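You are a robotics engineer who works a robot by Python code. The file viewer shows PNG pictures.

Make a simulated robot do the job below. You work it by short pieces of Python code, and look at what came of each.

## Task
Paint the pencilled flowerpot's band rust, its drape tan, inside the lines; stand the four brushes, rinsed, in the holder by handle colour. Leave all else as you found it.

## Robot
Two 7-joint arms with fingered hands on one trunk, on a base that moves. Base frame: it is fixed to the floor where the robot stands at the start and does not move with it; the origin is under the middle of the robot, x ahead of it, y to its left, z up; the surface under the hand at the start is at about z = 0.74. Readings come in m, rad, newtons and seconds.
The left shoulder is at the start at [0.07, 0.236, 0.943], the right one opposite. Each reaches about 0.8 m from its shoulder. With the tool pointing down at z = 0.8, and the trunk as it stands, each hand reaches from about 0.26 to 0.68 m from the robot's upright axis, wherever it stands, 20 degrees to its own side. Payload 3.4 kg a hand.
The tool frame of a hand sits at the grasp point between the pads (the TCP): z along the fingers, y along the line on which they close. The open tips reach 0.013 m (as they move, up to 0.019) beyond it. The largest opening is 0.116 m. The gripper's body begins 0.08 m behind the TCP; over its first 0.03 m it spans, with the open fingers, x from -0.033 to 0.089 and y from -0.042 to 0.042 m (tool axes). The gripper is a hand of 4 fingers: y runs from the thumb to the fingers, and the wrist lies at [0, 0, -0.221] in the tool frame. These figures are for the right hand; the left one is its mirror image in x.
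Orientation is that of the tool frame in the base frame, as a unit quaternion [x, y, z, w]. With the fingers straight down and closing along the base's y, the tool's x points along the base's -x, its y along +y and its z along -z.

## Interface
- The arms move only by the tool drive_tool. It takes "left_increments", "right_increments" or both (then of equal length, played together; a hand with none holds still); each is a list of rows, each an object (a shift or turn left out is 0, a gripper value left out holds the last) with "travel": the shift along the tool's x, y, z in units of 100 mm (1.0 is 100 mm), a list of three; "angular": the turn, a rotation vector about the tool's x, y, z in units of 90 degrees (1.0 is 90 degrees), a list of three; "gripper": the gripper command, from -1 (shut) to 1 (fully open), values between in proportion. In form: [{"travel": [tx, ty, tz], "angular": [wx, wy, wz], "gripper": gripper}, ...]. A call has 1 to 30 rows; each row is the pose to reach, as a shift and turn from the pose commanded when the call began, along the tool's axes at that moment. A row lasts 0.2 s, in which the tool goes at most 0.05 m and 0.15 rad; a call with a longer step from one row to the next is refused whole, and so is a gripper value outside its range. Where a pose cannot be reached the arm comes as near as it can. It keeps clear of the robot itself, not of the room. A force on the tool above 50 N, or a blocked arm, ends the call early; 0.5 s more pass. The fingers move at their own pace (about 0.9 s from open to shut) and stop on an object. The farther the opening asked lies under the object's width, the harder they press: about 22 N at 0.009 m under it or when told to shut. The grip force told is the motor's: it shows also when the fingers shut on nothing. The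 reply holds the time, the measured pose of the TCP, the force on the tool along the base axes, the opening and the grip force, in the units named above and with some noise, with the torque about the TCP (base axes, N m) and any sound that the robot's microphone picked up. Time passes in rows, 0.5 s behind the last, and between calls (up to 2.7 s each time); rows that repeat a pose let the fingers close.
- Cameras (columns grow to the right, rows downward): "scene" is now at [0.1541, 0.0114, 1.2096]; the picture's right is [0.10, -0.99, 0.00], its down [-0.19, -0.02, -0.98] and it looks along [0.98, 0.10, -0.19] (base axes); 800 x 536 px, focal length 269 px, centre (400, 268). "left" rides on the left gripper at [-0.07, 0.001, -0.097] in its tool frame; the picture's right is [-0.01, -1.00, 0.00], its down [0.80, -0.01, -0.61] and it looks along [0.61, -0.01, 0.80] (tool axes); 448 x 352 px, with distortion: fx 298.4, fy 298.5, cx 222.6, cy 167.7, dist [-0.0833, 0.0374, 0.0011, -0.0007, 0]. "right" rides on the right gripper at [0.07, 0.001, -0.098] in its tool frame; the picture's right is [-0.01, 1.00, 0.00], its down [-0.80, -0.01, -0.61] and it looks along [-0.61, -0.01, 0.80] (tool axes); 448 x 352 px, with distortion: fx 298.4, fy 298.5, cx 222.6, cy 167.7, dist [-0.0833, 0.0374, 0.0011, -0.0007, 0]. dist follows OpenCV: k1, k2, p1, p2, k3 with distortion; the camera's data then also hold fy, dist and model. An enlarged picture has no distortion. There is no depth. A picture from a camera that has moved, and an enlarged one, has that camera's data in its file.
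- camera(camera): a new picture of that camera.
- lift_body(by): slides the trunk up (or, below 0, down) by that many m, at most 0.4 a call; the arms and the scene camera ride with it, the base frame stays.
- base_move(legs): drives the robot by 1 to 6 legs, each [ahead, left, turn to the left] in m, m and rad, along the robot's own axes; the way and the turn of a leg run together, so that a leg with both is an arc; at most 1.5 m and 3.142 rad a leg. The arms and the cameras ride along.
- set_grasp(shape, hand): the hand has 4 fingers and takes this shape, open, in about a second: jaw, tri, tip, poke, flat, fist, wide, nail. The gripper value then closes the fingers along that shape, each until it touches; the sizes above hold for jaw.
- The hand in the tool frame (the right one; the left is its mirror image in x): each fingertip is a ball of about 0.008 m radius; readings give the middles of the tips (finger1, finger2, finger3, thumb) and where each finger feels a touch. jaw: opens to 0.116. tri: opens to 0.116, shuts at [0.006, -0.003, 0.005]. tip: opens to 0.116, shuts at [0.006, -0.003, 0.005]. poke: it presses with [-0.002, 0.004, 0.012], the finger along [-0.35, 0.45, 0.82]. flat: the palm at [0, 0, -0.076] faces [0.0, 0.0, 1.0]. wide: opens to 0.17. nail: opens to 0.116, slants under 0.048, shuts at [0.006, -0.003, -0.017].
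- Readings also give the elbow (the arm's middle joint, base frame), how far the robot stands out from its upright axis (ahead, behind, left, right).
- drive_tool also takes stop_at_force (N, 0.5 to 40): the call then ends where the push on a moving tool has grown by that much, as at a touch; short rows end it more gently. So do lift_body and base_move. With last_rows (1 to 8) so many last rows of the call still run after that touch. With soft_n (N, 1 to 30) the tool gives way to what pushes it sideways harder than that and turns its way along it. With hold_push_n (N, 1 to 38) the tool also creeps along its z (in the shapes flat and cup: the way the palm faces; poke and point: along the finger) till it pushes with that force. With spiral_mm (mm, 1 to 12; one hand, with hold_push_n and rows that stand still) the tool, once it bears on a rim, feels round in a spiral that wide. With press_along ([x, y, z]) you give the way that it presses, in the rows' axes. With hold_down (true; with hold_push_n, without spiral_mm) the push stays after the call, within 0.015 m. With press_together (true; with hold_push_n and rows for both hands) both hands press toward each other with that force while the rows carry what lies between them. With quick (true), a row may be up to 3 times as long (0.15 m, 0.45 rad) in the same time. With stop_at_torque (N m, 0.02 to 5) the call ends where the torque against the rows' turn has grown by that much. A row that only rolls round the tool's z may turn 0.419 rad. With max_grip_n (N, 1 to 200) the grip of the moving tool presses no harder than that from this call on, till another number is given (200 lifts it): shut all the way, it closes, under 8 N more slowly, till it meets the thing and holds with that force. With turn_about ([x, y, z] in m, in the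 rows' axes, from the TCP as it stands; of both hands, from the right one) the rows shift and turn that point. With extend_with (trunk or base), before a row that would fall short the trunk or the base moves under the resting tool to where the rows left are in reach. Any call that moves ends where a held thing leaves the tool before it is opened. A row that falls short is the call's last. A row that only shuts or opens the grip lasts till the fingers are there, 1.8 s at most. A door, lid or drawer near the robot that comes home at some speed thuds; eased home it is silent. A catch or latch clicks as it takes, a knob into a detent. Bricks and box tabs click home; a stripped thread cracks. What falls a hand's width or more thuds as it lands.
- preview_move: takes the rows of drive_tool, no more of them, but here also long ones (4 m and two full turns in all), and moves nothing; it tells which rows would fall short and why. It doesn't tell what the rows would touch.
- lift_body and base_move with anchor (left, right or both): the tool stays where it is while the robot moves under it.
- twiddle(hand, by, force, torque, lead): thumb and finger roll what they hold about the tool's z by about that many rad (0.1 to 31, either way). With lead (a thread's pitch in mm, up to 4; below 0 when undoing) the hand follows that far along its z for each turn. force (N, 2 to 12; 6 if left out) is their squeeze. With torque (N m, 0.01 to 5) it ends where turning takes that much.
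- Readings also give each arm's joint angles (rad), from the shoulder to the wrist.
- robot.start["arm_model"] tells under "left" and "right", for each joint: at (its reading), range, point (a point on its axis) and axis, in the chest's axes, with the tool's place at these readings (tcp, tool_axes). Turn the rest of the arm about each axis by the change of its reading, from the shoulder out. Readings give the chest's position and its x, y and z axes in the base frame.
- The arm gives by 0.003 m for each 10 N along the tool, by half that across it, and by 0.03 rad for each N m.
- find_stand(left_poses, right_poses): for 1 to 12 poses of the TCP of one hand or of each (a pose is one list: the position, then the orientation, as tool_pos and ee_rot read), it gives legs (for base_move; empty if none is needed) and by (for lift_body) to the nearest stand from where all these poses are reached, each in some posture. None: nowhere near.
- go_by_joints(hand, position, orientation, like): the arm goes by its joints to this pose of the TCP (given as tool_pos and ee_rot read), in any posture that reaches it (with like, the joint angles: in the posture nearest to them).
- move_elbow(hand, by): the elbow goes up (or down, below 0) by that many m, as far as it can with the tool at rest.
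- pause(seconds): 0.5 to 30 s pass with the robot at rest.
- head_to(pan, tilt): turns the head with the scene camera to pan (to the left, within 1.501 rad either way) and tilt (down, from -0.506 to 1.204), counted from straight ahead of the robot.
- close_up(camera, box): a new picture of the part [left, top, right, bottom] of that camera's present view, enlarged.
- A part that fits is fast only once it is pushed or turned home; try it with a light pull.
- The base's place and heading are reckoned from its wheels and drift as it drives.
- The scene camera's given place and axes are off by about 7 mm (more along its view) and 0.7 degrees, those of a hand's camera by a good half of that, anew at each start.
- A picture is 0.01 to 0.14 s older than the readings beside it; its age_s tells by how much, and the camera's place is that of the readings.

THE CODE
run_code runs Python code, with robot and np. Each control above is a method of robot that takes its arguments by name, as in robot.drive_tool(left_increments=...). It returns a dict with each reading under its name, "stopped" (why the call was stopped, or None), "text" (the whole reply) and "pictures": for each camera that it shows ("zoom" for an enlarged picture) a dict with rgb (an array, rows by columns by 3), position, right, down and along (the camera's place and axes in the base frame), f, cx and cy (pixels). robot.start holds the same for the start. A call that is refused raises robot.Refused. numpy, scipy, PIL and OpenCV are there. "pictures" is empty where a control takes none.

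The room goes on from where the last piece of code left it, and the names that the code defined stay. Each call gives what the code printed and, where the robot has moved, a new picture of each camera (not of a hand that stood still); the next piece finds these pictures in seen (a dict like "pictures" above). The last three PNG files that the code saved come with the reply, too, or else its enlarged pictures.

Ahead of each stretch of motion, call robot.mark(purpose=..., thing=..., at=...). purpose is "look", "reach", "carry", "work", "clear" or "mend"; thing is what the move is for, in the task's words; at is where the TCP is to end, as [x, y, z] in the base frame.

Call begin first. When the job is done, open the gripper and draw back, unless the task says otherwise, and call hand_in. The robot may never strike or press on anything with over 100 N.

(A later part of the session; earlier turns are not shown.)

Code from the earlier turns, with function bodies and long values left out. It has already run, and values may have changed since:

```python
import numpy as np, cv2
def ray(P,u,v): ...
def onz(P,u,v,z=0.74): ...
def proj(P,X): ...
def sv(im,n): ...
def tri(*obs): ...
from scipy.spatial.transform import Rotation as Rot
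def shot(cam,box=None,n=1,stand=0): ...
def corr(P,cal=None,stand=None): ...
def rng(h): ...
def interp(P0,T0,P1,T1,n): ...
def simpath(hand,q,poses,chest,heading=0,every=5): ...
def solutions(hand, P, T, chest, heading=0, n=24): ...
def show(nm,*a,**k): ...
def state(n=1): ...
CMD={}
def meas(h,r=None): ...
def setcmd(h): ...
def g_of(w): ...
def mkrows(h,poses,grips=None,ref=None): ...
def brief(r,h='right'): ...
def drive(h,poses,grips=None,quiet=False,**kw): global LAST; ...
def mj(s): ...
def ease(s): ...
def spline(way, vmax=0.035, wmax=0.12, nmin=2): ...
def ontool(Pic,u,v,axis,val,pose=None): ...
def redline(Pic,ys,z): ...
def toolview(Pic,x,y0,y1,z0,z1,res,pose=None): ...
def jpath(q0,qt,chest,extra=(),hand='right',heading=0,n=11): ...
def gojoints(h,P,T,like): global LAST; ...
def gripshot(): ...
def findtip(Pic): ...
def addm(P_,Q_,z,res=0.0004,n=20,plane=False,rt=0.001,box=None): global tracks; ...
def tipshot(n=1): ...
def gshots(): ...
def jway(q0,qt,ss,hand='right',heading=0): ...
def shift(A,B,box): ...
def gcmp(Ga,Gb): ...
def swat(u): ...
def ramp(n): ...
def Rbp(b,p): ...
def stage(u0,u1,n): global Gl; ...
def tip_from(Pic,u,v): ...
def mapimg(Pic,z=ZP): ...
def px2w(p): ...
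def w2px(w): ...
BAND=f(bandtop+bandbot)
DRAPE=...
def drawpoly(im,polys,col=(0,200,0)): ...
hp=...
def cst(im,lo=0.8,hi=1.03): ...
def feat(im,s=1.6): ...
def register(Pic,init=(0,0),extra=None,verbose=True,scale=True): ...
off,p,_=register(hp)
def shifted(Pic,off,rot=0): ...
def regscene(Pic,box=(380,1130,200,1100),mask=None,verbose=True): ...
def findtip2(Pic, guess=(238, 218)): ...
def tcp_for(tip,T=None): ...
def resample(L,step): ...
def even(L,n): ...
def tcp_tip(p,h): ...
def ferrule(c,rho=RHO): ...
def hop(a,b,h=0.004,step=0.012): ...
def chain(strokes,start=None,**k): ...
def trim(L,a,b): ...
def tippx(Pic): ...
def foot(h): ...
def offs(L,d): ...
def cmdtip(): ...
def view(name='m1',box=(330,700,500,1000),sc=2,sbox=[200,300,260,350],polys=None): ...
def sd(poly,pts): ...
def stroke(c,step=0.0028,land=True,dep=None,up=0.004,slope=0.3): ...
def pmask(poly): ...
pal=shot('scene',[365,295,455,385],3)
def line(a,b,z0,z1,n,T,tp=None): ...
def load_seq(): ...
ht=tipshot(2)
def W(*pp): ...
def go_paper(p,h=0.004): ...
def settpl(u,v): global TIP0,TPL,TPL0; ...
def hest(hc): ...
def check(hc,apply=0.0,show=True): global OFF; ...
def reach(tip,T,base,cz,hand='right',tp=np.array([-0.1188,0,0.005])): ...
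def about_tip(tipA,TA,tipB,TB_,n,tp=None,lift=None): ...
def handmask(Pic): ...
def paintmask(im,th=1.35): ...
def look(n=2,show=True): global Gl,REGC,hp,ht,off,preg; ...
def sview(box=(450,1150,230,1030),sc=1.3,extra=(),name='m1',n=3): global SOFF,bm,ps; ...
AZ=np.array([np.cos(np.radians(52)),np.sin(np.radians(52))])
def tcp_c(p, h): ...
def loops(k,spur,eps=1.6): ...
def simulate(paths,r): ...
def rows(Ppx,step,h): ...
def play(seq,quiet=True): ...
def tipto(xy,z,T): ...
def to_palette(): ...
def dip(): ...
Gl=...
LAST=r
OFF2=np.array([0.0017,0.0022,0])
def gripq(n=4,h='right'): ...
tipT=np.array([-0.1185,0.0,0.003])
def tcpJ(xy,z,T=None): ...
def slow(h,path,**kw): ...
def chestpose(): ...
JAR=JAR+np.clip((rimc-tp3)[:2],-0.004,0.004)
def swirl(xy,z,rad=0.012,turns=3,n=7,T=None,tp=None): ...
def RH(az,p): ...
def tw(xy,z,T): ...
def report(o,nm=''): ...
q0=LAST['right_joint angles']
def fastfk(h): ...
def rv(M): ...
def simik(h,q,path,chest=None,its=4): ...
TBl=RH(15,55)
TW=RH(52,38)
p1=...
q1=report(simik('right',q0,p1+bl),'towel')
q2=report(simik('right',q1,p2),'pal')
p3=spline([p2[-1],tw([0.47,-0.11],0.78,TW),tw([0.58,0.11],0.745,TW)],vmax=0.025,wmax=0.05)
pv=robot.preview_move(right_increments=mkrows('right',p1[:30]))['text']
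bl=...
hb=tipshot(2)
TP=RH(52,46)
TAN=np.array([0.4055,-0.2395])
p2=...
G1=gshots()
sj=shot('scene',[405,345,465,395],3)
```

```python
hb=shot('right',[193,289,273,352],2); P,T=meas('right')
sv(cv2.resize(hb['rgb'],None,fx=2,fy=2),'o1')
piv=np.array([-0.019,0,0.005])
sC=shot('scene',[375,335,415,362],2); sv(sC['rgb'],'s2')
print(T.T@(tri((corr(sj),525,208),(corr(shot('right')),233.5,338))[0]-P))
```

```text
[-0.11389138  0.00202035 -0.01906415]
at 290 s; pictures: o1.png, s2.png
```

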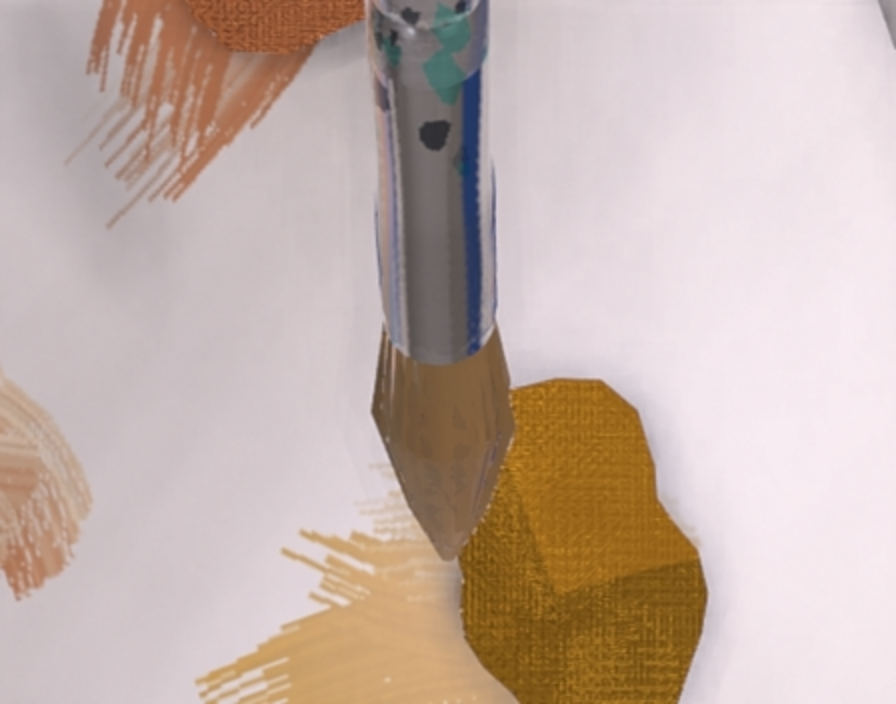

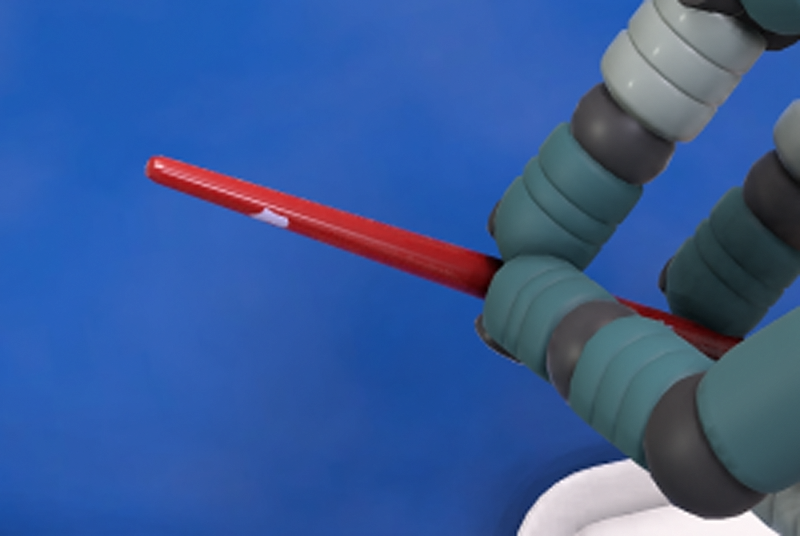

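```python
tipP=np.array([-0.114,0.002,-0.019]); TBr=Rbp(np.radians(184),np.radians(12.5))
def tw2(xyz,T,tp): return (np.array(xyz)-np.r_[OFF2[:2]*0.5,0]-T@tp,T)
P0,T0=CMD['right']; t0=P0+T0@tipP; print(t0)
way=[(P0,T0),tw2([0.415,-0.235,0.785],Rbp(np.radians(207),np.radians(29)),tipP),tw2([0.438,-0.2115,0.772],Rbp(np.radians(188),np.radians(15)),tipP),tw2([0.4405,-0.2095,0.7615],TBr,tipP)]
path=spline(way,vmax=0.012,wmax=0.05); report(simik('right',LAST['right_joint angles'],path)); print(path[-1][0])
robot.mark(purpose='mend',thing='red brush onto the rim and tin, to regrip',at=path[-1][0].tolist())
r=slow('right',path); gripq()
hb=shot('right',[183,270,283,349],2); sC=shot('scene',[350,295,440,385],3); sv(cv2.resize(hb['rgb'],None,fx=1.5,fy=1.5),'o1'); sv(sC['rgb'],'s2')
```

```text
[ 0.39456179 -0.26731351  0.77907881]
 22 max step [0.04 0.03 0.02 0.05 0.09 0.04 0.09] end [-0.06  0.24 -0.16  1.73  0.2  -1.41  1.69] [ 0.21 -0.26  0.99] err 0.0000
[ 0.55463945 -0.20055427  0.76762449]
t 295.3 stop None pos [ 0.5562 -0.1993  0.7687] F [0.3, 0.5, -0.4] M [0.0, -0.02, 0.0] w 0.0028 gf 2.6 q [-0.066, 0.227, -0.152, 1.74, 0.185, -1.414, 1.688] elb [0.204, -0.2542, 0.9928]
   err mm [1.6 1.3 1.1] mrad [-3.3 -4.6 -1.8]
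w 0.0028 z offsets mm [None, np.float64(0.7), np.float64(-0.4), None] tips y [  5.1   9.7 -10.2  -6.6]
at 295 s; pictures: scene, right, o1.png, s2.png
```

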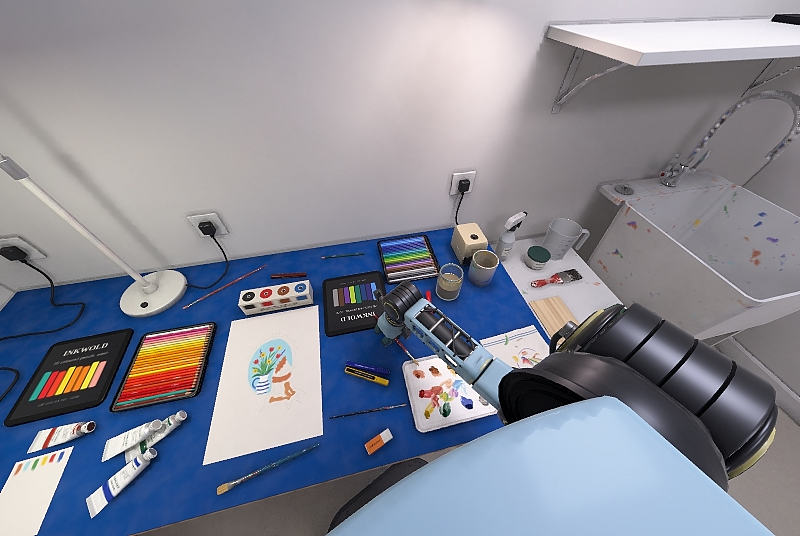

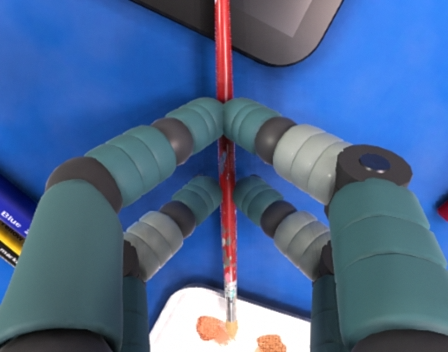

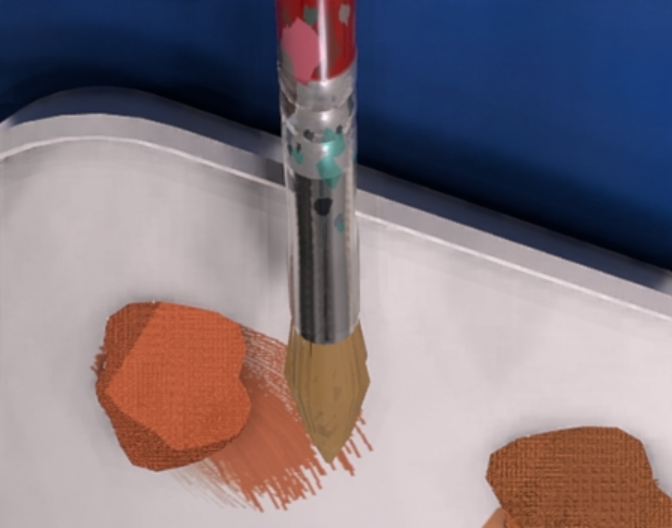

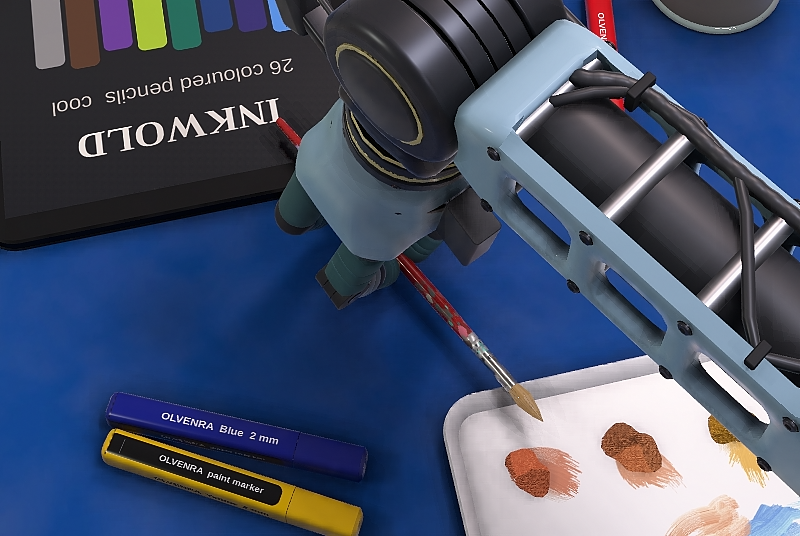

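```python
X,e=tri((corr(sC),542,421),(corr(hb),331/1.5,463/1.5)); print('tip',X,e)
Pc,Tc=CMD['right']; dz=0.7552-X[2]-0.0005; Pn=Pc+[0,0,dz]
TG=Rbp(np.radians(184),np.radians(-1.5)); ub=np.array([np.cos(np.radians(4)),np.sin(np.radians(4)),0])
Pg=Pn+Tc@np.array([-0.019,0,0.0045])+ub*0.0155; Pg[2]=0.7565-0.0005; print(dz,Pg)
g=g_of(0.0135)
from scipy.spatial.transform import Slerp
sl=Slerp([0,1],Rot.from_matrix([Tc,TG]))
seq=[(Pc+(Pn-Pc)*s,Tc) for s in (0.4,0.8,1,1,1)]+[(Pn+(Pg-Pn)*s,sl(s).as_matrix()) for s in (0.15,0.45,0.75,0.93,1)]
r=drive('right',seq,[None]*3+[g]*7); print(r['right_fingertips'],r.get('right_touch'))
G1=gshots(); sv(np.hstack([g['rgb'] for g in G1]),'o1'); b3=shot('scene',[375,310,435,380],3); sv(b3['rgb'],'o2')
```

```text
tip [ 0.4384 -0.2099  0.76  ] [0.0004, 0.0004]
-0.005300000000000027 [ 0.55256886 -0.20069906  0.756     ]
t 298.1 stop None pos [ 0.5533 -0.2013  0.7558] F [0.3, -0.7, 0.7] M [0.02, 0.02, 0.0] w 0.0133 gf 0.1 q [0.124, 0.194, -0.178, 1.51, 0.209, -1.618, 1.665] elb [0.2532, -0.2426, 0.9969]
   err mm [ 0.7 -0.6 -0.2] mrad [-5.  -4.3 -3.7]
[[0.0191, 0.0141, 0.0052], [-0.0195, 0.0151, 0.0042], [-0.0191, -0.0147, 0.0059], [0.0188, -0.0142, 0.005]] None
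at 298 s; pictures: scene, right, o1.png, o2.png
```

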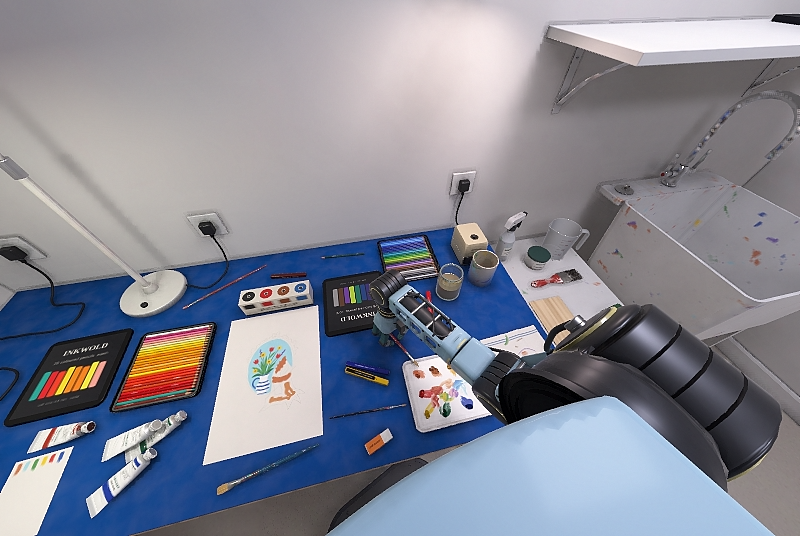

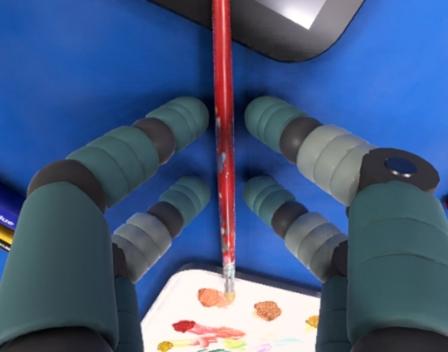

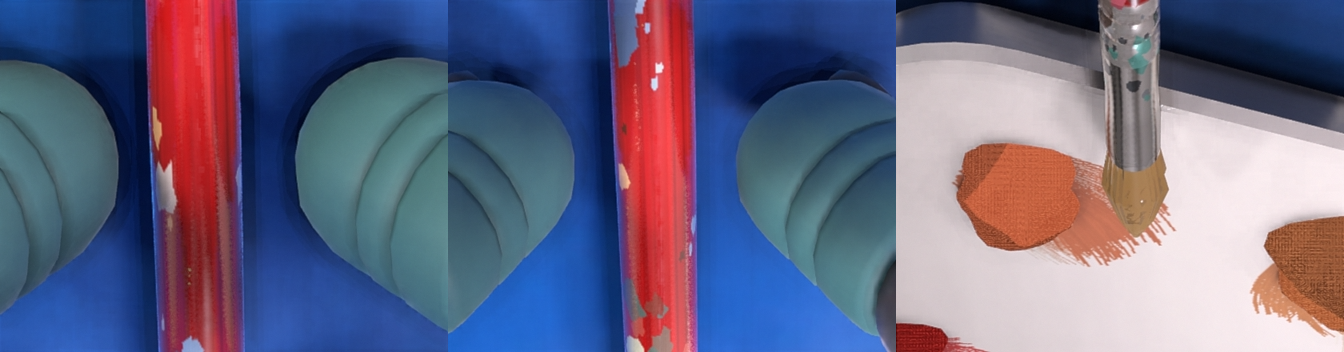

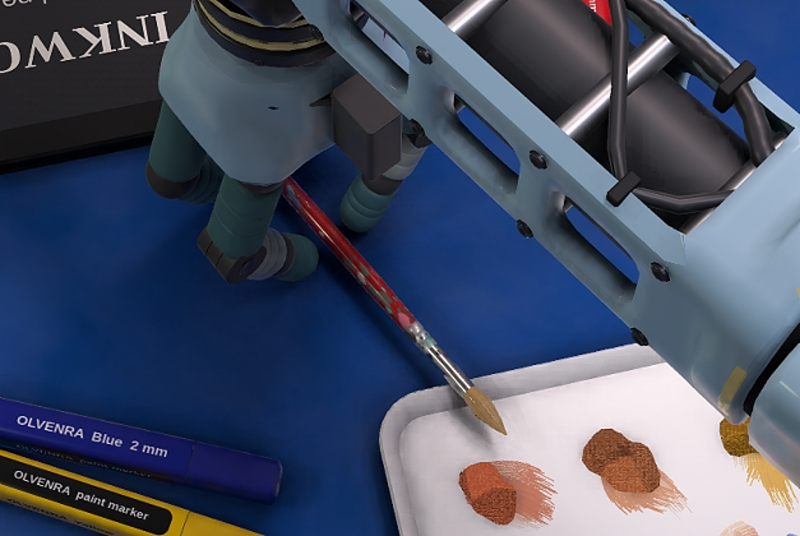

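```python
P,T=meas('right'); X,e=tri((corr(b3),506,435),(corr(G1[2]),243,238)); print('tip',X,e,T.T@(X-P))
print('table z by tin contact', T.T@(np.array([0.593,-0.198,0.751])-P))
```

```text
tip [ 0.4375 -0.2103  0.7549] [0.0003, 0.0003] [-0.11609285  0.00132671  0.00348439]
table z by tin contact [ 0.03992791 -0.00069581  0.00391122]
at 298 s; pictures: none, as the robot has not moved
```

```python
Pc,Tc=CMD['right']; Pn=Pc-Tc[:,1]*0.0007+[0,0,0.0002]; Tn=Rot.from_euler('z',0.012).as_matrix()@Tc
r=drive('right',[(Pn,Tc)]*3,-1,max_grip_n=3); gripq(); Ga=gshots()
r=drive('right',[(Pn+[0,0,z],Tc) for z in (0.001,0.003,0.006,0.008)]); gripq()
G1=gshots(); sv(np.vstack([np.hstack([g['rgb'] for g in G]) for G in (Ga,G1)]),'o1')
```

```text
t 299.2 stop None pos [ 0.5534 -0.2014  0.7558] F [-0.1, -0.2, -0.4] M [0.02, 0.03, 0.0] w 0.0021 gf 3.5 q [0.124, 0.194, -0.18, 1.51, 0.208, -1.618, 1.667] elb [0.2532, -0.2426, 0.9969]
   err mm [ 0.9 -1.4 -0.4] mrad [-5.  -4.3 -3.7]
w 0.0021 z offsets mm [np.float64(0.2), np.float64(1.2), np.float64(1.0), np.float64(-0.6)] tips y [10.  11.2 -9.5 -8.7]
t 300.4 stop None pos [ 0.5532 -0.2012  0.7635] F [0.0, 0.5, -0.2] M [0.05, -0.01, -0.04] w 0.002 gf 2.7 q [0.12, 0.195, -0.175, 1.539, 0.209, -1.644, 1.669] elb [0.2539, -0.2445, 0.9993]
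   err mm [ 0.7 -1.2 -0.7] mrad [-5.  -4.3 -3.7]
w 0.002 z offsets mm [np.float64(0.1), np.float64(1.7), np.float64(0.3), np.float64(-0.4)] tips y [10.  11.2 -9.5 -8.7]
at 300 s; pictures: scene, right, o1.png
```

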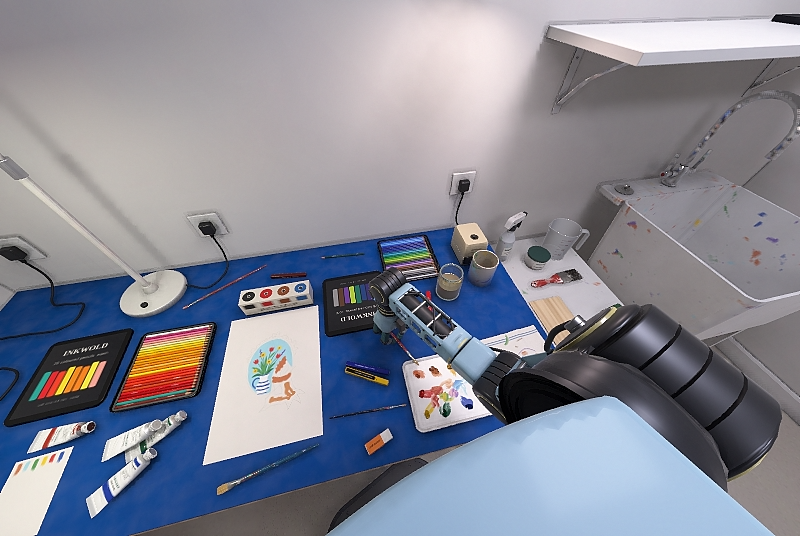

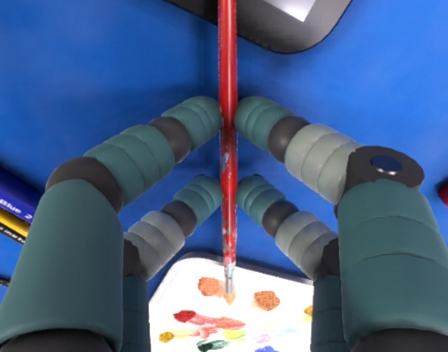

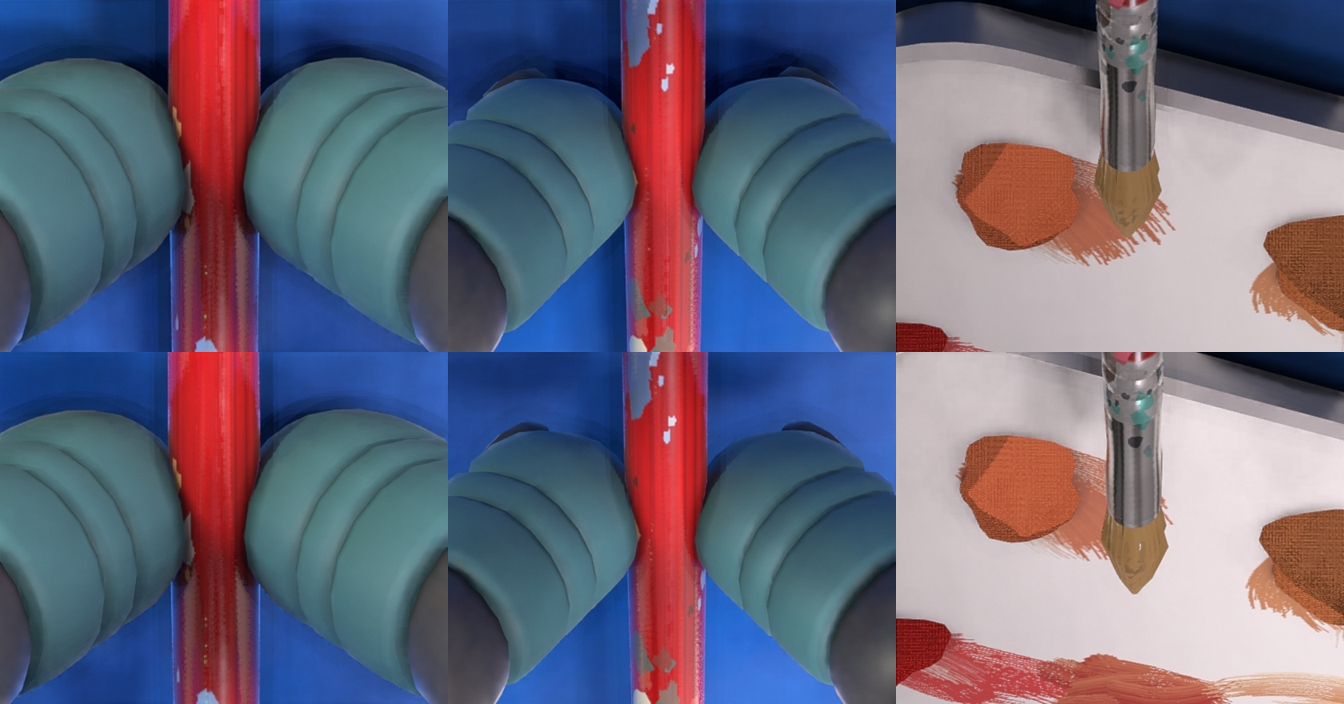

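```python
Pc,Tc=CMD['right']
r=drive('right',[(Pc+[0,0,z],Tc) for z in (0.0005,0.001,0.0015,0.002,0.0025,0.003)],-1,max_grip_n=4.5); gripq()
G2=gshots(); sv(np.vstack([np.hstack([g['rgb'] for g in G]) for G in (G1,G2)]),'o1')
```

```text
t 301.7 stop None pos [ 0.5542 -0.2006  0.7674] F [0.5, 0.1, 0.0] M [0.0, -0.02, -0.01] w 0.0016 gf 4.6 q [0.126, 0.211, -0.192, 1.546, 0.227, -1.649, 1.684] elb [0.2582, -0.2485, 0.9993]
   err mm [ 1.7 -0.6  0.2] mrad [-5.  -4.3 -3.7]
w 0.0016 z offsets mm [np.float64(0.0), np.float64(-0.9), np.float64(0.5), np.float64(-0.5)] tips y [10.  10.5 -9.5 -8.3]
at 302 s; pictures: scene, o1.png
```

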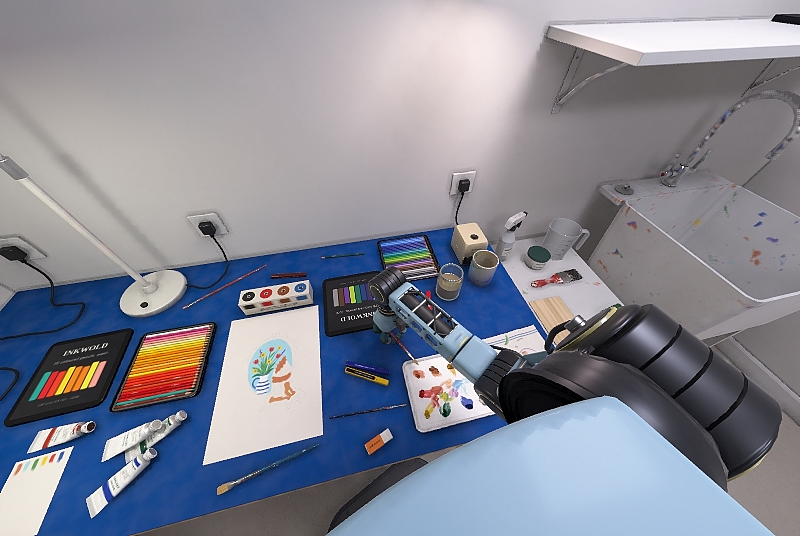

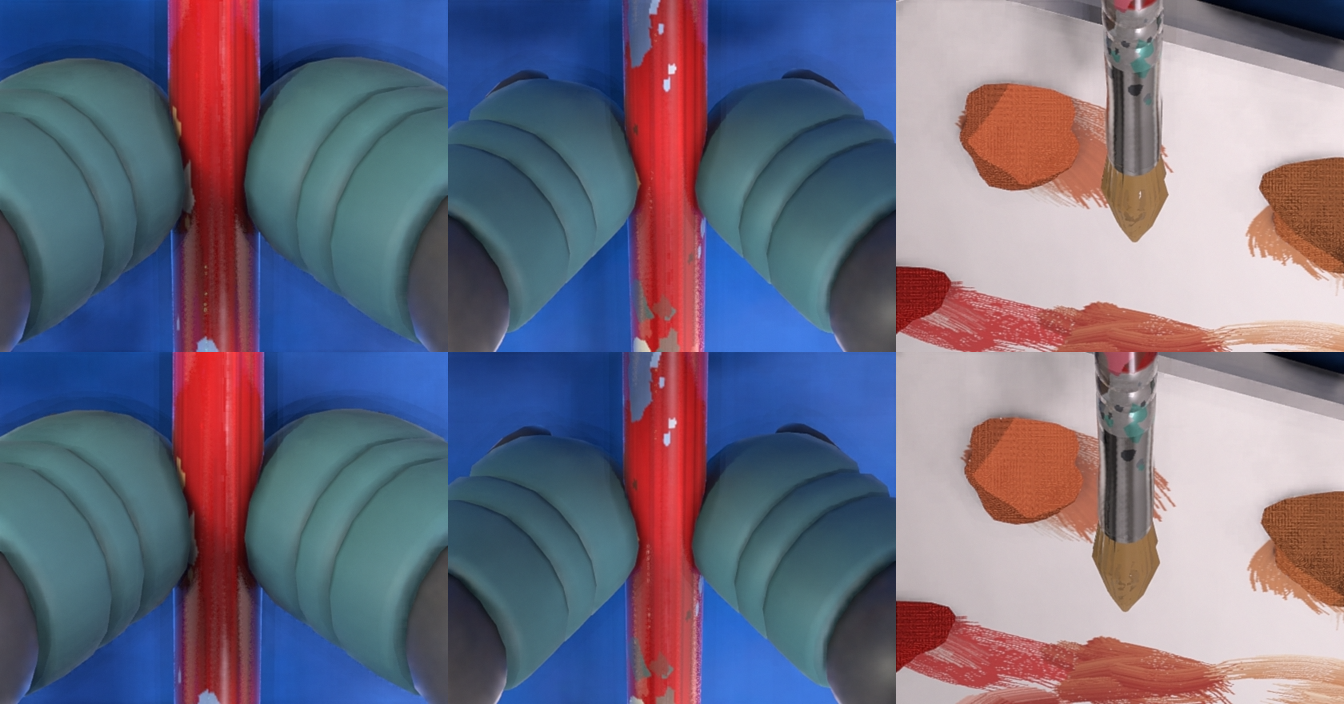

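```python
tipT=np.array([-0.116,0.0,0.001]); P0,T0=CMD['right']; t0=P0+T0@tipT; print(t0)
way=[(P0,T0),tw([0.43,-0.218,0.776],0,TP) if False else tw([0.428,-0.22],0.776,RH(20,76)),tw([0.408,-0.24],0.768,RH(44,54)),tw(TAN-AZ*0.004,0.757,TP)]
path=spline(way,vmax=0.015,wmax=0.055); report(simik('right',LAST['right_joint angles'],path))
robot.mark(purpose='carry',thing='red brush to the tan paint',at=path[-1][0].tolist())
r=slow('right',path); gripq(); G1=gshots(); sv(np.hstack([g['rgb'] for g in G1]),'o1'); sj=shot('scene',[412,352,452,382],3); sv(sj['rgb'],'s2')
```

```text
[ 0.43681614 -0.20809157  0.76923687]
 23 max step [0.05 0.02 0.03 0.06 0.1  0.06 0.1 ] end [-0.72  0.6   0.12  2.14  1.15 -0.86  0.61] [ 0.07 -0.35  1.07] err 0.0000
t 306.7 stop None pos [ 0.4532 -0.1794  0.8391] F [0.0, 0.1, 0.4] M [0.04, 0.0, 0.03] w 0.0015 gf 4.6 q [-0.728, 0.607, 0.115, 2.152, 1.141, -0.843, 0.621] elb [0.0657, -0.3534, 1.0774]
   err mm [ 0.1 -0.9  0.8] mrad [-3.4 -1.7 -2.9]
w 0.0015 z offsets mm [np.float64(-0.5), np.float64(-0.7), np.float64(0.0), np.float64(0.1)] tips y [10.  10.5 -9.5 -8.3]
at 307 s; pictures: scene, right, o1.png, s2.png
```

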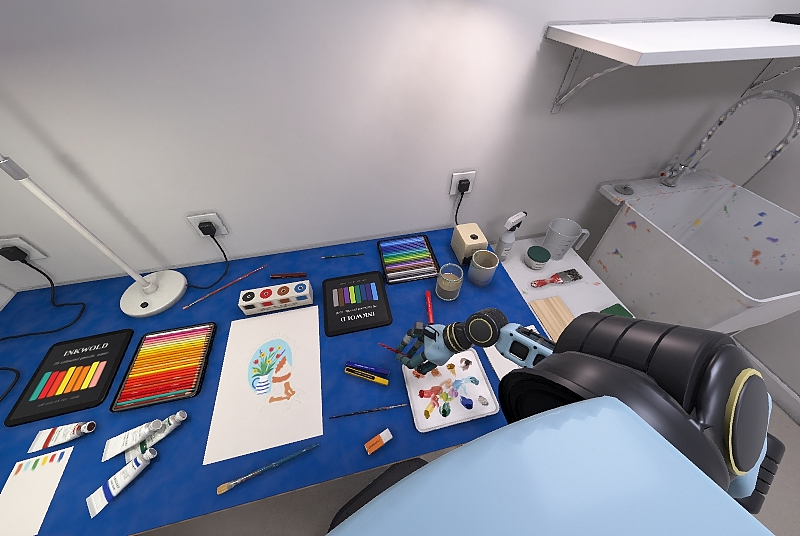

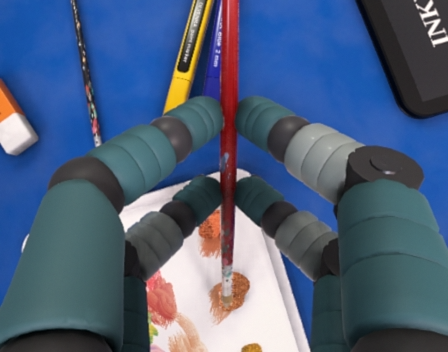

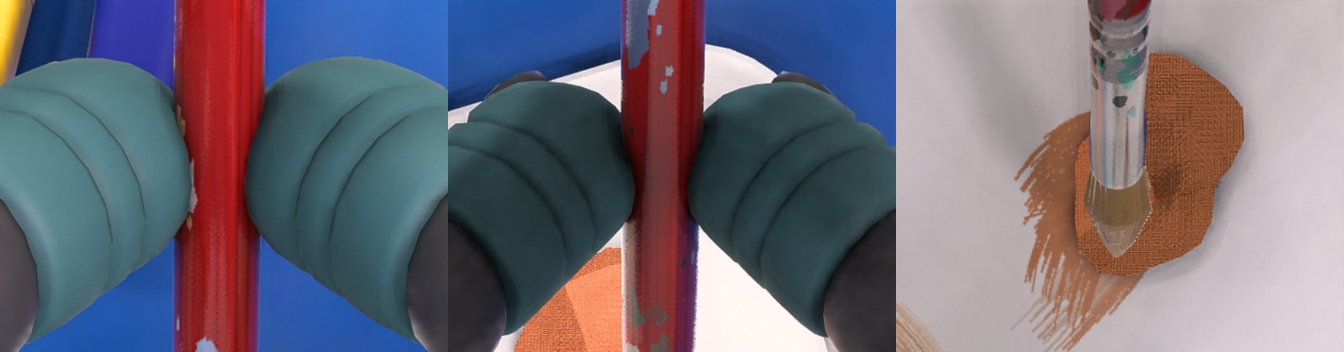

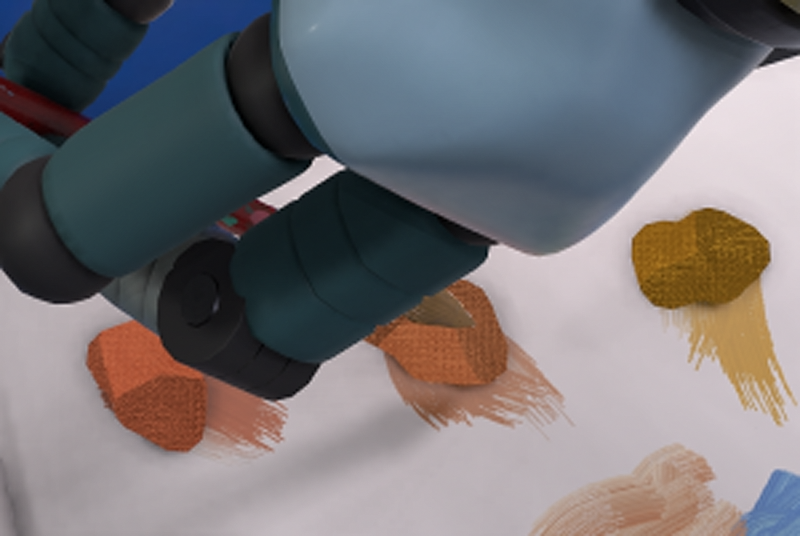

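```python
P,T=meas('right'); H=corr(G1[2]); X,e=tri((corr(sj),474,326),(H,221,258)); print('tip',X,e,T.T@(X-P),'cmd',CMD['right'][0]+TP@tipT)
print('blob centre',onz(H,266,168,0.746),onz(H,266,168,0.75))
def crop(Pic,p,s=90,k=4):
    u,v=proj(corr(Pic),np.array(p)); u=int(u);v=int(v); im=cv2.copyMakeBorder(Pic['rgb'],s,s,s,s,cv2.BORDER_CONSTANT)[v:v+2*s,u:u+2*s]
    print((u-s,v-s)); return cv2.resize(im,None,fx=k,fy=k,interpolation=cv2.INTER_CUBIC)
pb=[0.408,-0.2395,0.747]
sv(np.hstack([crop(b3,pb,60,5),crop(Gl[2],pb,150,2),crop(pal,pb,60,5)]),'o2')
```

```text
tip [ 0.4012 -0.2422  0.7608] [0.0009, 0.0009] [-0.11301861 -0.0023473  -0.00012279] cmd [ 0.40218735 -0.24375204  0.757     ]
blob centre [ 0.40910111 -0.24237708  0.746     ] [ 0.40971948 -0.24135632  0.75      ]
(563, 405)
(117, 13)
(252, 100)
at 307 s; pictures: o2.png
```

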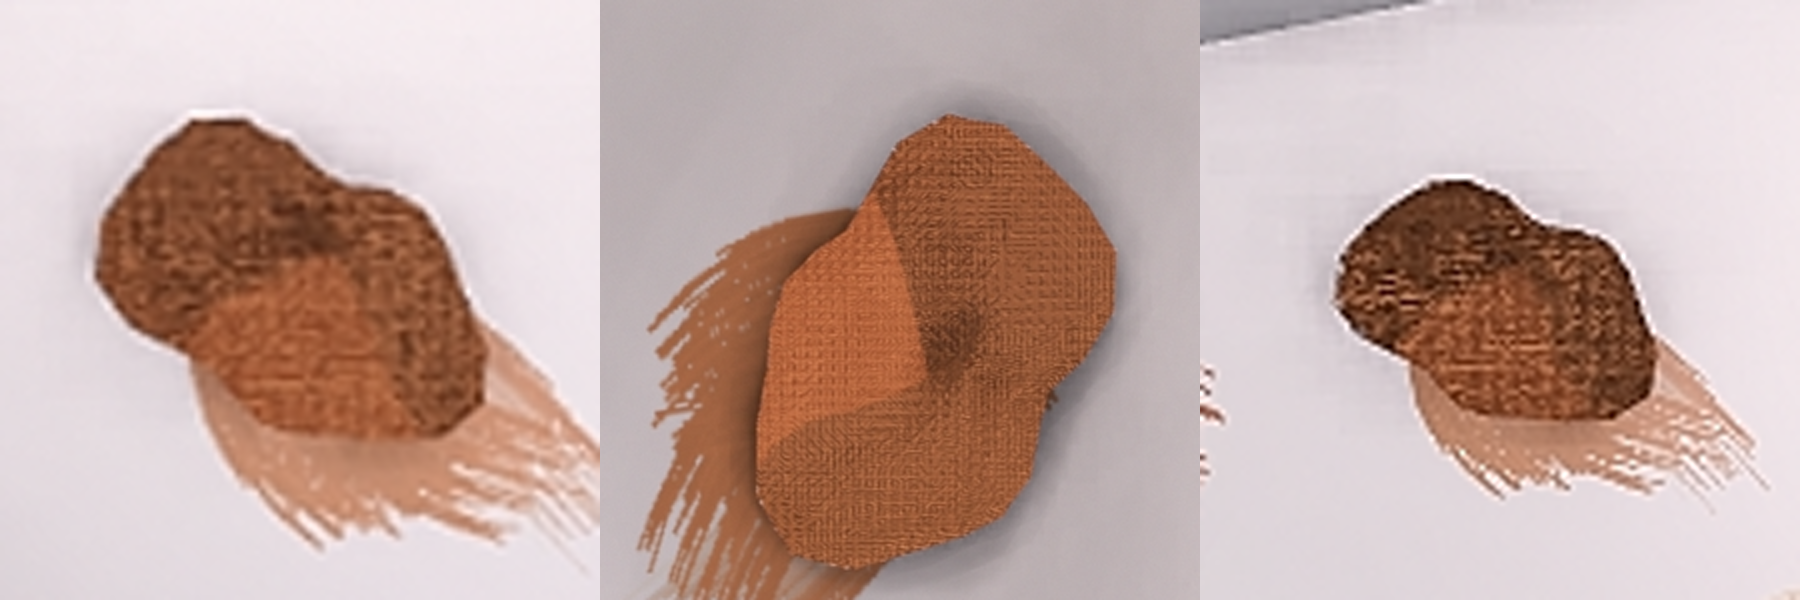

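```python
print(tri((corr(b3),625,450.6),(corr(Gl[2]),293,183),(corr(pal),313,151.6),(H,272,185)))
TAN=np.array([0.4085,-0.2405])
def dipseq(z=0.7485):
    return [tw(TAN+AZ*a,zz,TP) for a,zz in ((-0.005,z+0.0035),(-0.004,z+0.001),(-0.002,z),(0.0,z),(0.002,z),(0.004,z))]
robot.mark(purpose='work',thing='load the red brush with tan paint',at=dipseq()[-1][0].tolist())
r=drive('right',dipseq(0.7495)); gripq(); G1=gshots(); sv(np.hstack([g['rgb'] for g in G1]),'o1'); sj=shot('scene',[412,352,452,382],3); sv(sj['rgb'],'s2')
```

```text
(array([ 0.4098, -0.2422,  0.7509]), [0.0011, 0.0009, 0.0015, 0.0011])
t 308.2 stop None pos [ 0.4606 -0.1736  0.8298] F [-0.4, 0.0, 0.5] M [-0.01, -0.01, 0.0] w 0.0015 gf 4.4 q [-0.675, 0.6, 0.073, 2.112, 1.121, -0.843, 0.628] elb [0.0751, -0.3513, 1.0676]
   err mm [-0.5 -0.4 -1. ] mrad [-4.6  2.6 -4.7]
w 0.0015 z offsets mm [np.float64(-1.0), np.float64(-0.2), np.float64(0.1), np.float64(0.6)] tips y [10.  10.5 -9.5 -8.3]
at 308 s; pictures: scene, right, o1.png, s2.png
```

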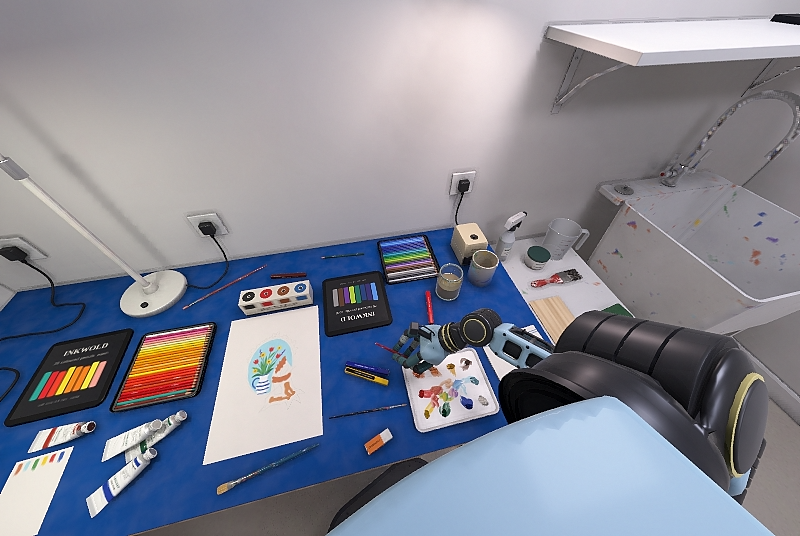

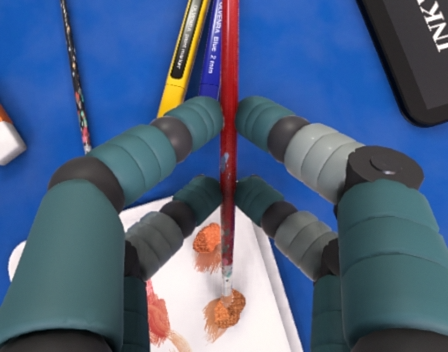

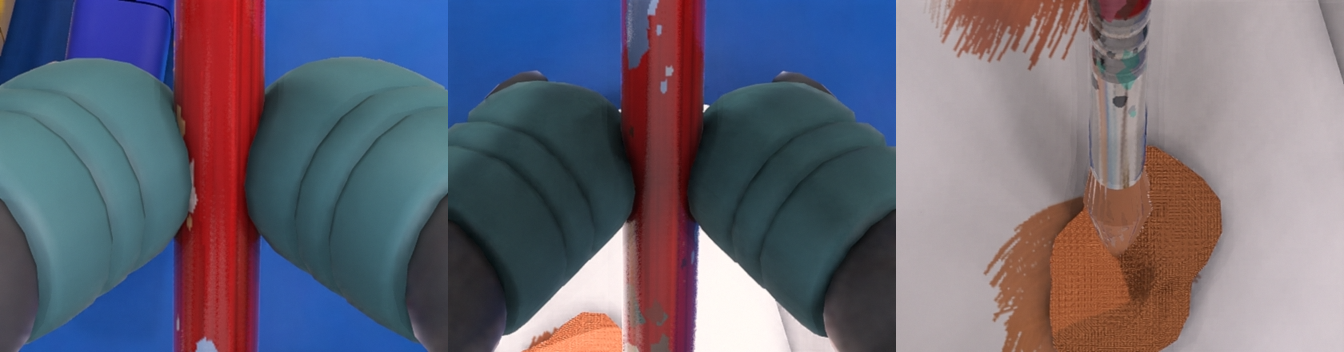

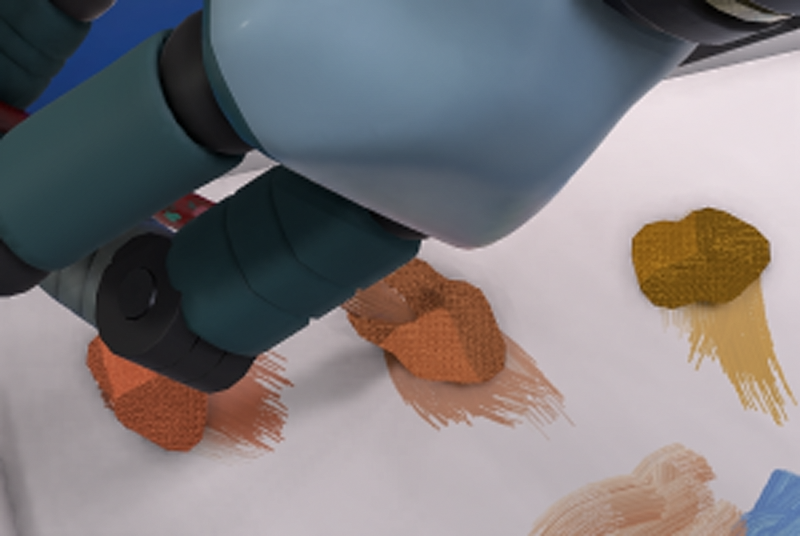

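```python
TW=RH(52,42); KS=1.05
def tcp_c(p,h): return tcp_tip(np.asarray(p)[:2]+AZ*(KS*max(0,-h)-0.0008),h)
back=[tw(TAN+AZ*a,0.748,TP) for a in (0.003,0.0005,-0.002,-0.002,0.0005,0.003)]
def from_palette(p,h=0.004,start=None):
    s=start or CMD['right']; Pe=tcp_c(p,h)
    return spline([s,tw(TAN+[0.008,0.014],0.764,TP),tw([0.465,-0.125],0.778,RH(52,46)),(Pe+[-0.018,-0.035,0.016],RH(52,43)),(Pe,TW)],vmax=0.022,wmax=0.05)
OFF=np.array([0.0017,0.0022,0]); ZB=0.0
st0=W((625,852))[0]
path=back+from_palette(st0,0.006,back[-1]); report(simik('right',LAST['right_joint angles'],path))
robot.mark(purpose='carry',thing='loaded red brush to the drape',at=path[-1][0].tolist())
r=slow('right',path); gripq(); look(3)
ps=shot('scene',[225,350,315,425],3); im=mapimg(corr(ps)); f=im.astype(float)
paper=(f[...,0]>f[...,2]*0.98)&(f[...,0]>110)&~paintmask(im,1.25)
SOFF=regscene(ps,mask=cv2.erode(paper.astype(np.uint8),np.ones((21,21))))
uv=proj(corr(shot('scene')),cmdtip()); print(uv); st=shot('scene',[uv[0]-20,uv[1]-15,uv[0]+20,uv[1]+15],3); sv(st['rgb'],'s1')
```

```text
27 max step [0.07 0.05 0.06 0.1  0.08 0.05 0.06] end [ 0.19 -0.21 -0.57  1.3   0.25 -0.79  1.13] [ 0.27 -0.12  1.01] err 0.0000
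t 314.3 stop None pos [0.619  0.1782 0.8333] F [0.5, -0.8, 0.3] M [0.0, -0.01, -0.01] w 0.0027 gf 4.0 q [0.244, -0.12, -0.688, 1.323, 0.29, -0.773, 1.262] elb [0.2796, -0.143, 1.0046]
   err mm [ 1.7 -0.8  0.4] mrad [-2.6  0.7 -2.3]
w 0.0027 z offsets mm [np.float64(-0.1), np.float64(-0.9), np.float64(0.8), np.float64(0.2)] tips y [10.  10.5 -9.5 -8.3]
reg corr 0.64 off mm [ 1.27  1.87 -2.02] rot mrad -3.1
scene reg corr 0.77 [-0.71  0.94  0.  ]
[280.24078784 398.21635329]
at 314 s; pictures: scene, right, o1.png, s1.png
```

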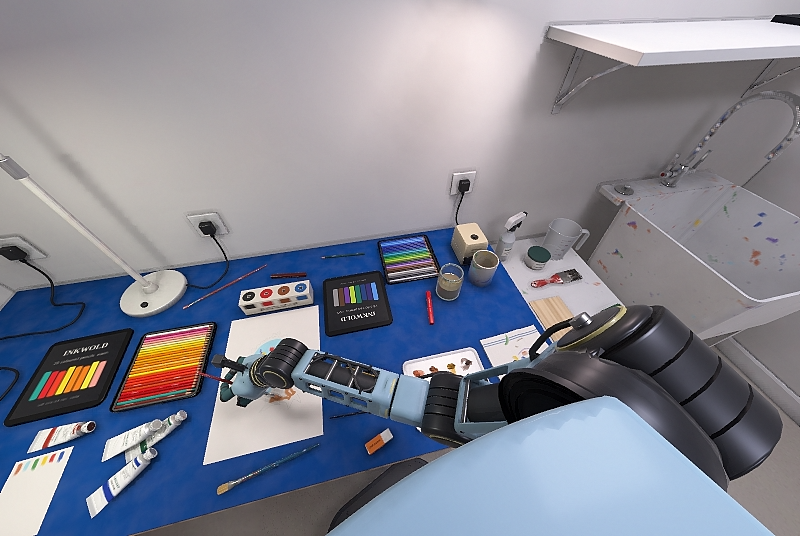

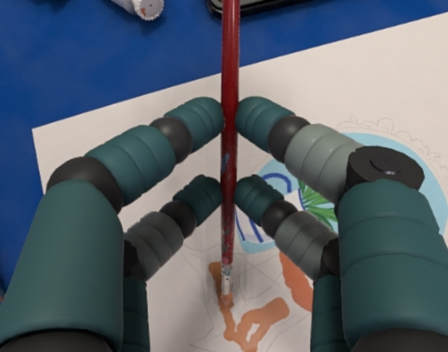

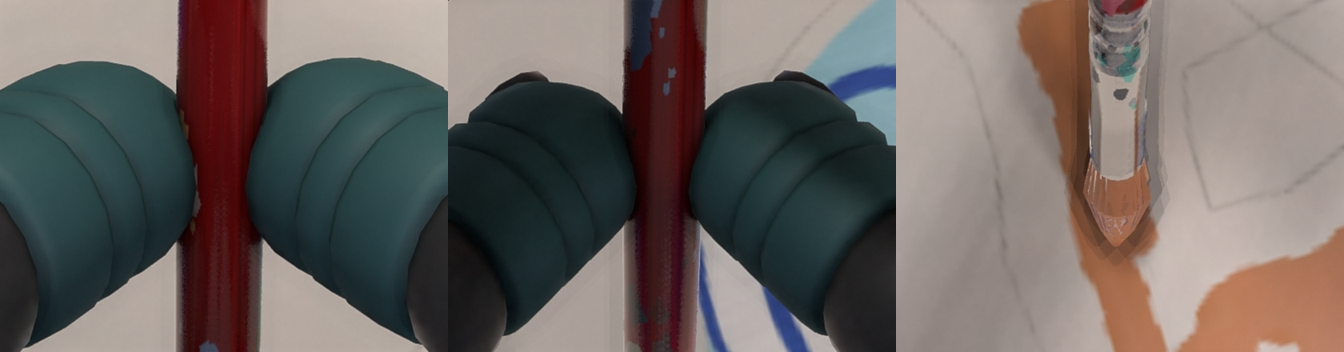

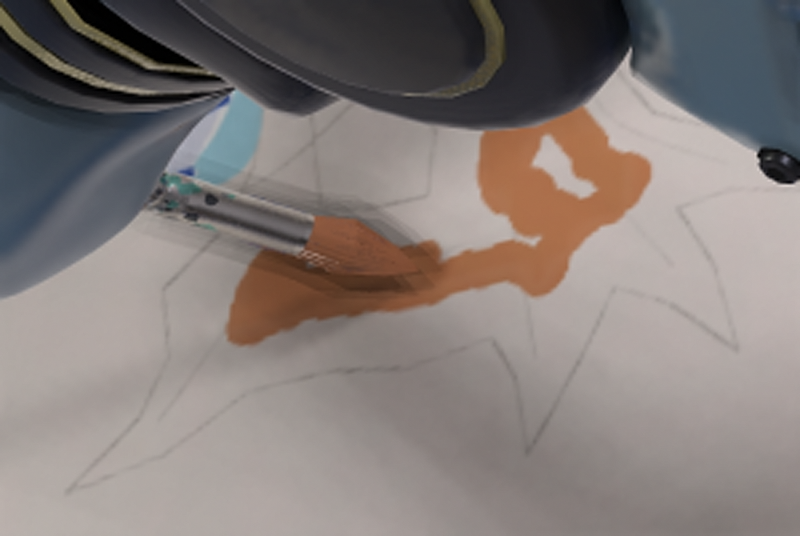

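```python
Hs=shifted(ht,off,-preg[3]); Ss=shifted(st,SOFF)
X,res=tri((Hs,221,248),(Ss,413,263)); print(X,res,'cmd',cmdtip())
c=cv2.resize(st['rgb'][200:320,340:480],None,fx=6,fy=6,interpolation=cv2.INTER_CUBIC).astype(np.float32); c=np.clip((c-50)*2.2,0,255).astype(np.uint8)
o,d=ray(Hs,221,248)
for z in (0.740,0.742,0.744,0.746,0.748):
    u,v=proj(Ss,o+d*(z-o[2])/d[2]); cv2.circle(c,(int((u-340+0.5)*6),int((v-200+0.5)*6)),3,(0,255,0),-1)
sv(c,'o2')
```

```text
[0.5722 0.1203 0.7443] [0.0, 0.0] cmd [0.57170747 0.12061959 0.746     ]
at 314 s; pictures: o2.png
```

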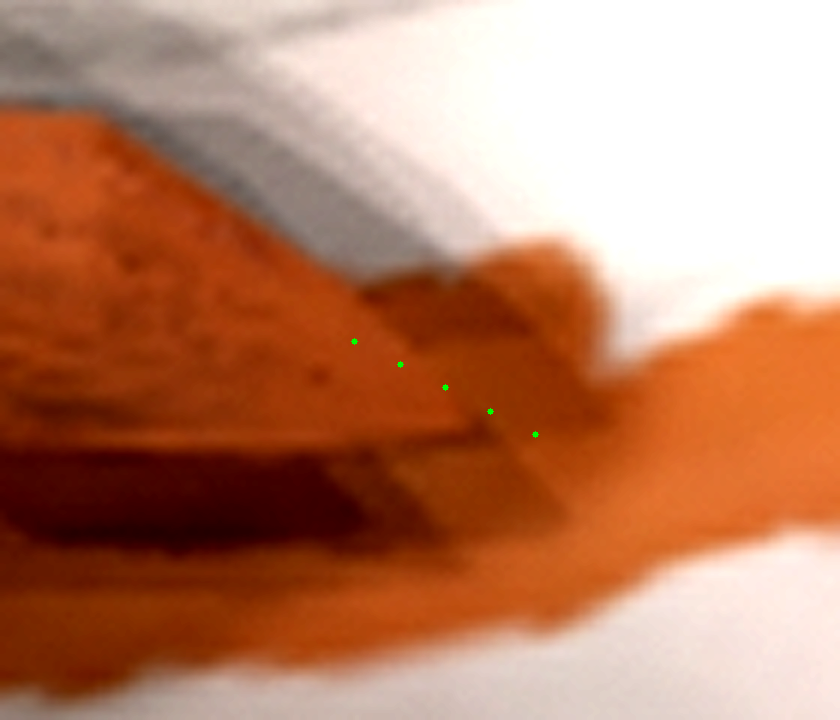

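```python
X,res=tri((Hs,221,248),(Ss,418.3,270.5)); print(X,res); OFF=OFF+(X-cmdtip()); print(OFF)
settpl(221,248)
P2=np.array([(625,852),(660,857),(700,860),(738,880),(765,880),(797,868),(786,830),(779,800),(780,790)])
s=[(W(P2[0])[0],0.0008)]+rows(P2,0.0035,-0.0018); s[1]=(s[1][0],-0.0008)
robot.mark(purpose='work',thing="flowerpot's drape (inner fill, tan)",at=tcp_c(*s[-1]).tolist())
def sview(box=(450,1150,230,1030),sc=1.2,extra=(),name='m1',n=3):
    global ps,bm,am
    ps=shot('scene',[235,360,315,425],n); bm=mapimg(shifted(ps,SOFF)); am=mapimg(shifted(hp,off,-preg[3])); out=[]
    for im in (am,bm):
        c=cv2.resize(im[box[0]:box[1],box[2]:box[3]],None,fx=sc,fy=sc,interpolation=cv2.INTER_CUBIC)
        tf=lambda p:(p-[box[2],box[0]]+0.5)*sc-0.5
        c=drawpoly(c,[tf(p) for p in [BAND,DRAPE]])
        for e in extra: cv2.polylines(c,[np.round(tf(np.array(e,float))*16).astype(np.int32)],False,(0,0,255),1,cv2.LINE_AA,4)
        out.append(c)
    sv(np.hstack(out),name)
play(s); gripq(); look(); sview(extra=[P2])
```

```text
[0.5717 0.1201 0.7423] [0.0002, 0.0002]
[ 0.00169253  0.00168041 -0.0037    ]
t 317.3 stop None pos [0.6287 0.1559 0.8299] F [0.0, 0.2, 0.1] M [-0.04, 0.02, 0.01] w 0.0027 gf 4.7 q [0.264, -0.063, -0.681, 1.335, 0.365, -0.77, 1.234] elb [0.2869, -0.1582, 1.0027]
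   err mm [ 0.9 -1.9  1.1] mrad [-0.9  1.5 -1.5]
w 0.0027 z offsets mm [np.float64(-0.1), np.float64(-0.3), np.float64(-0.2), np.float64(0.2)] tips y [10.  10.5 -9.5 -8.3]
reg corr 0.64 off mm [ 3.3   2.24 -0.29] rot mrad 1.0
at 317 s; pictures: scene, right, o1.png, m1.png
```

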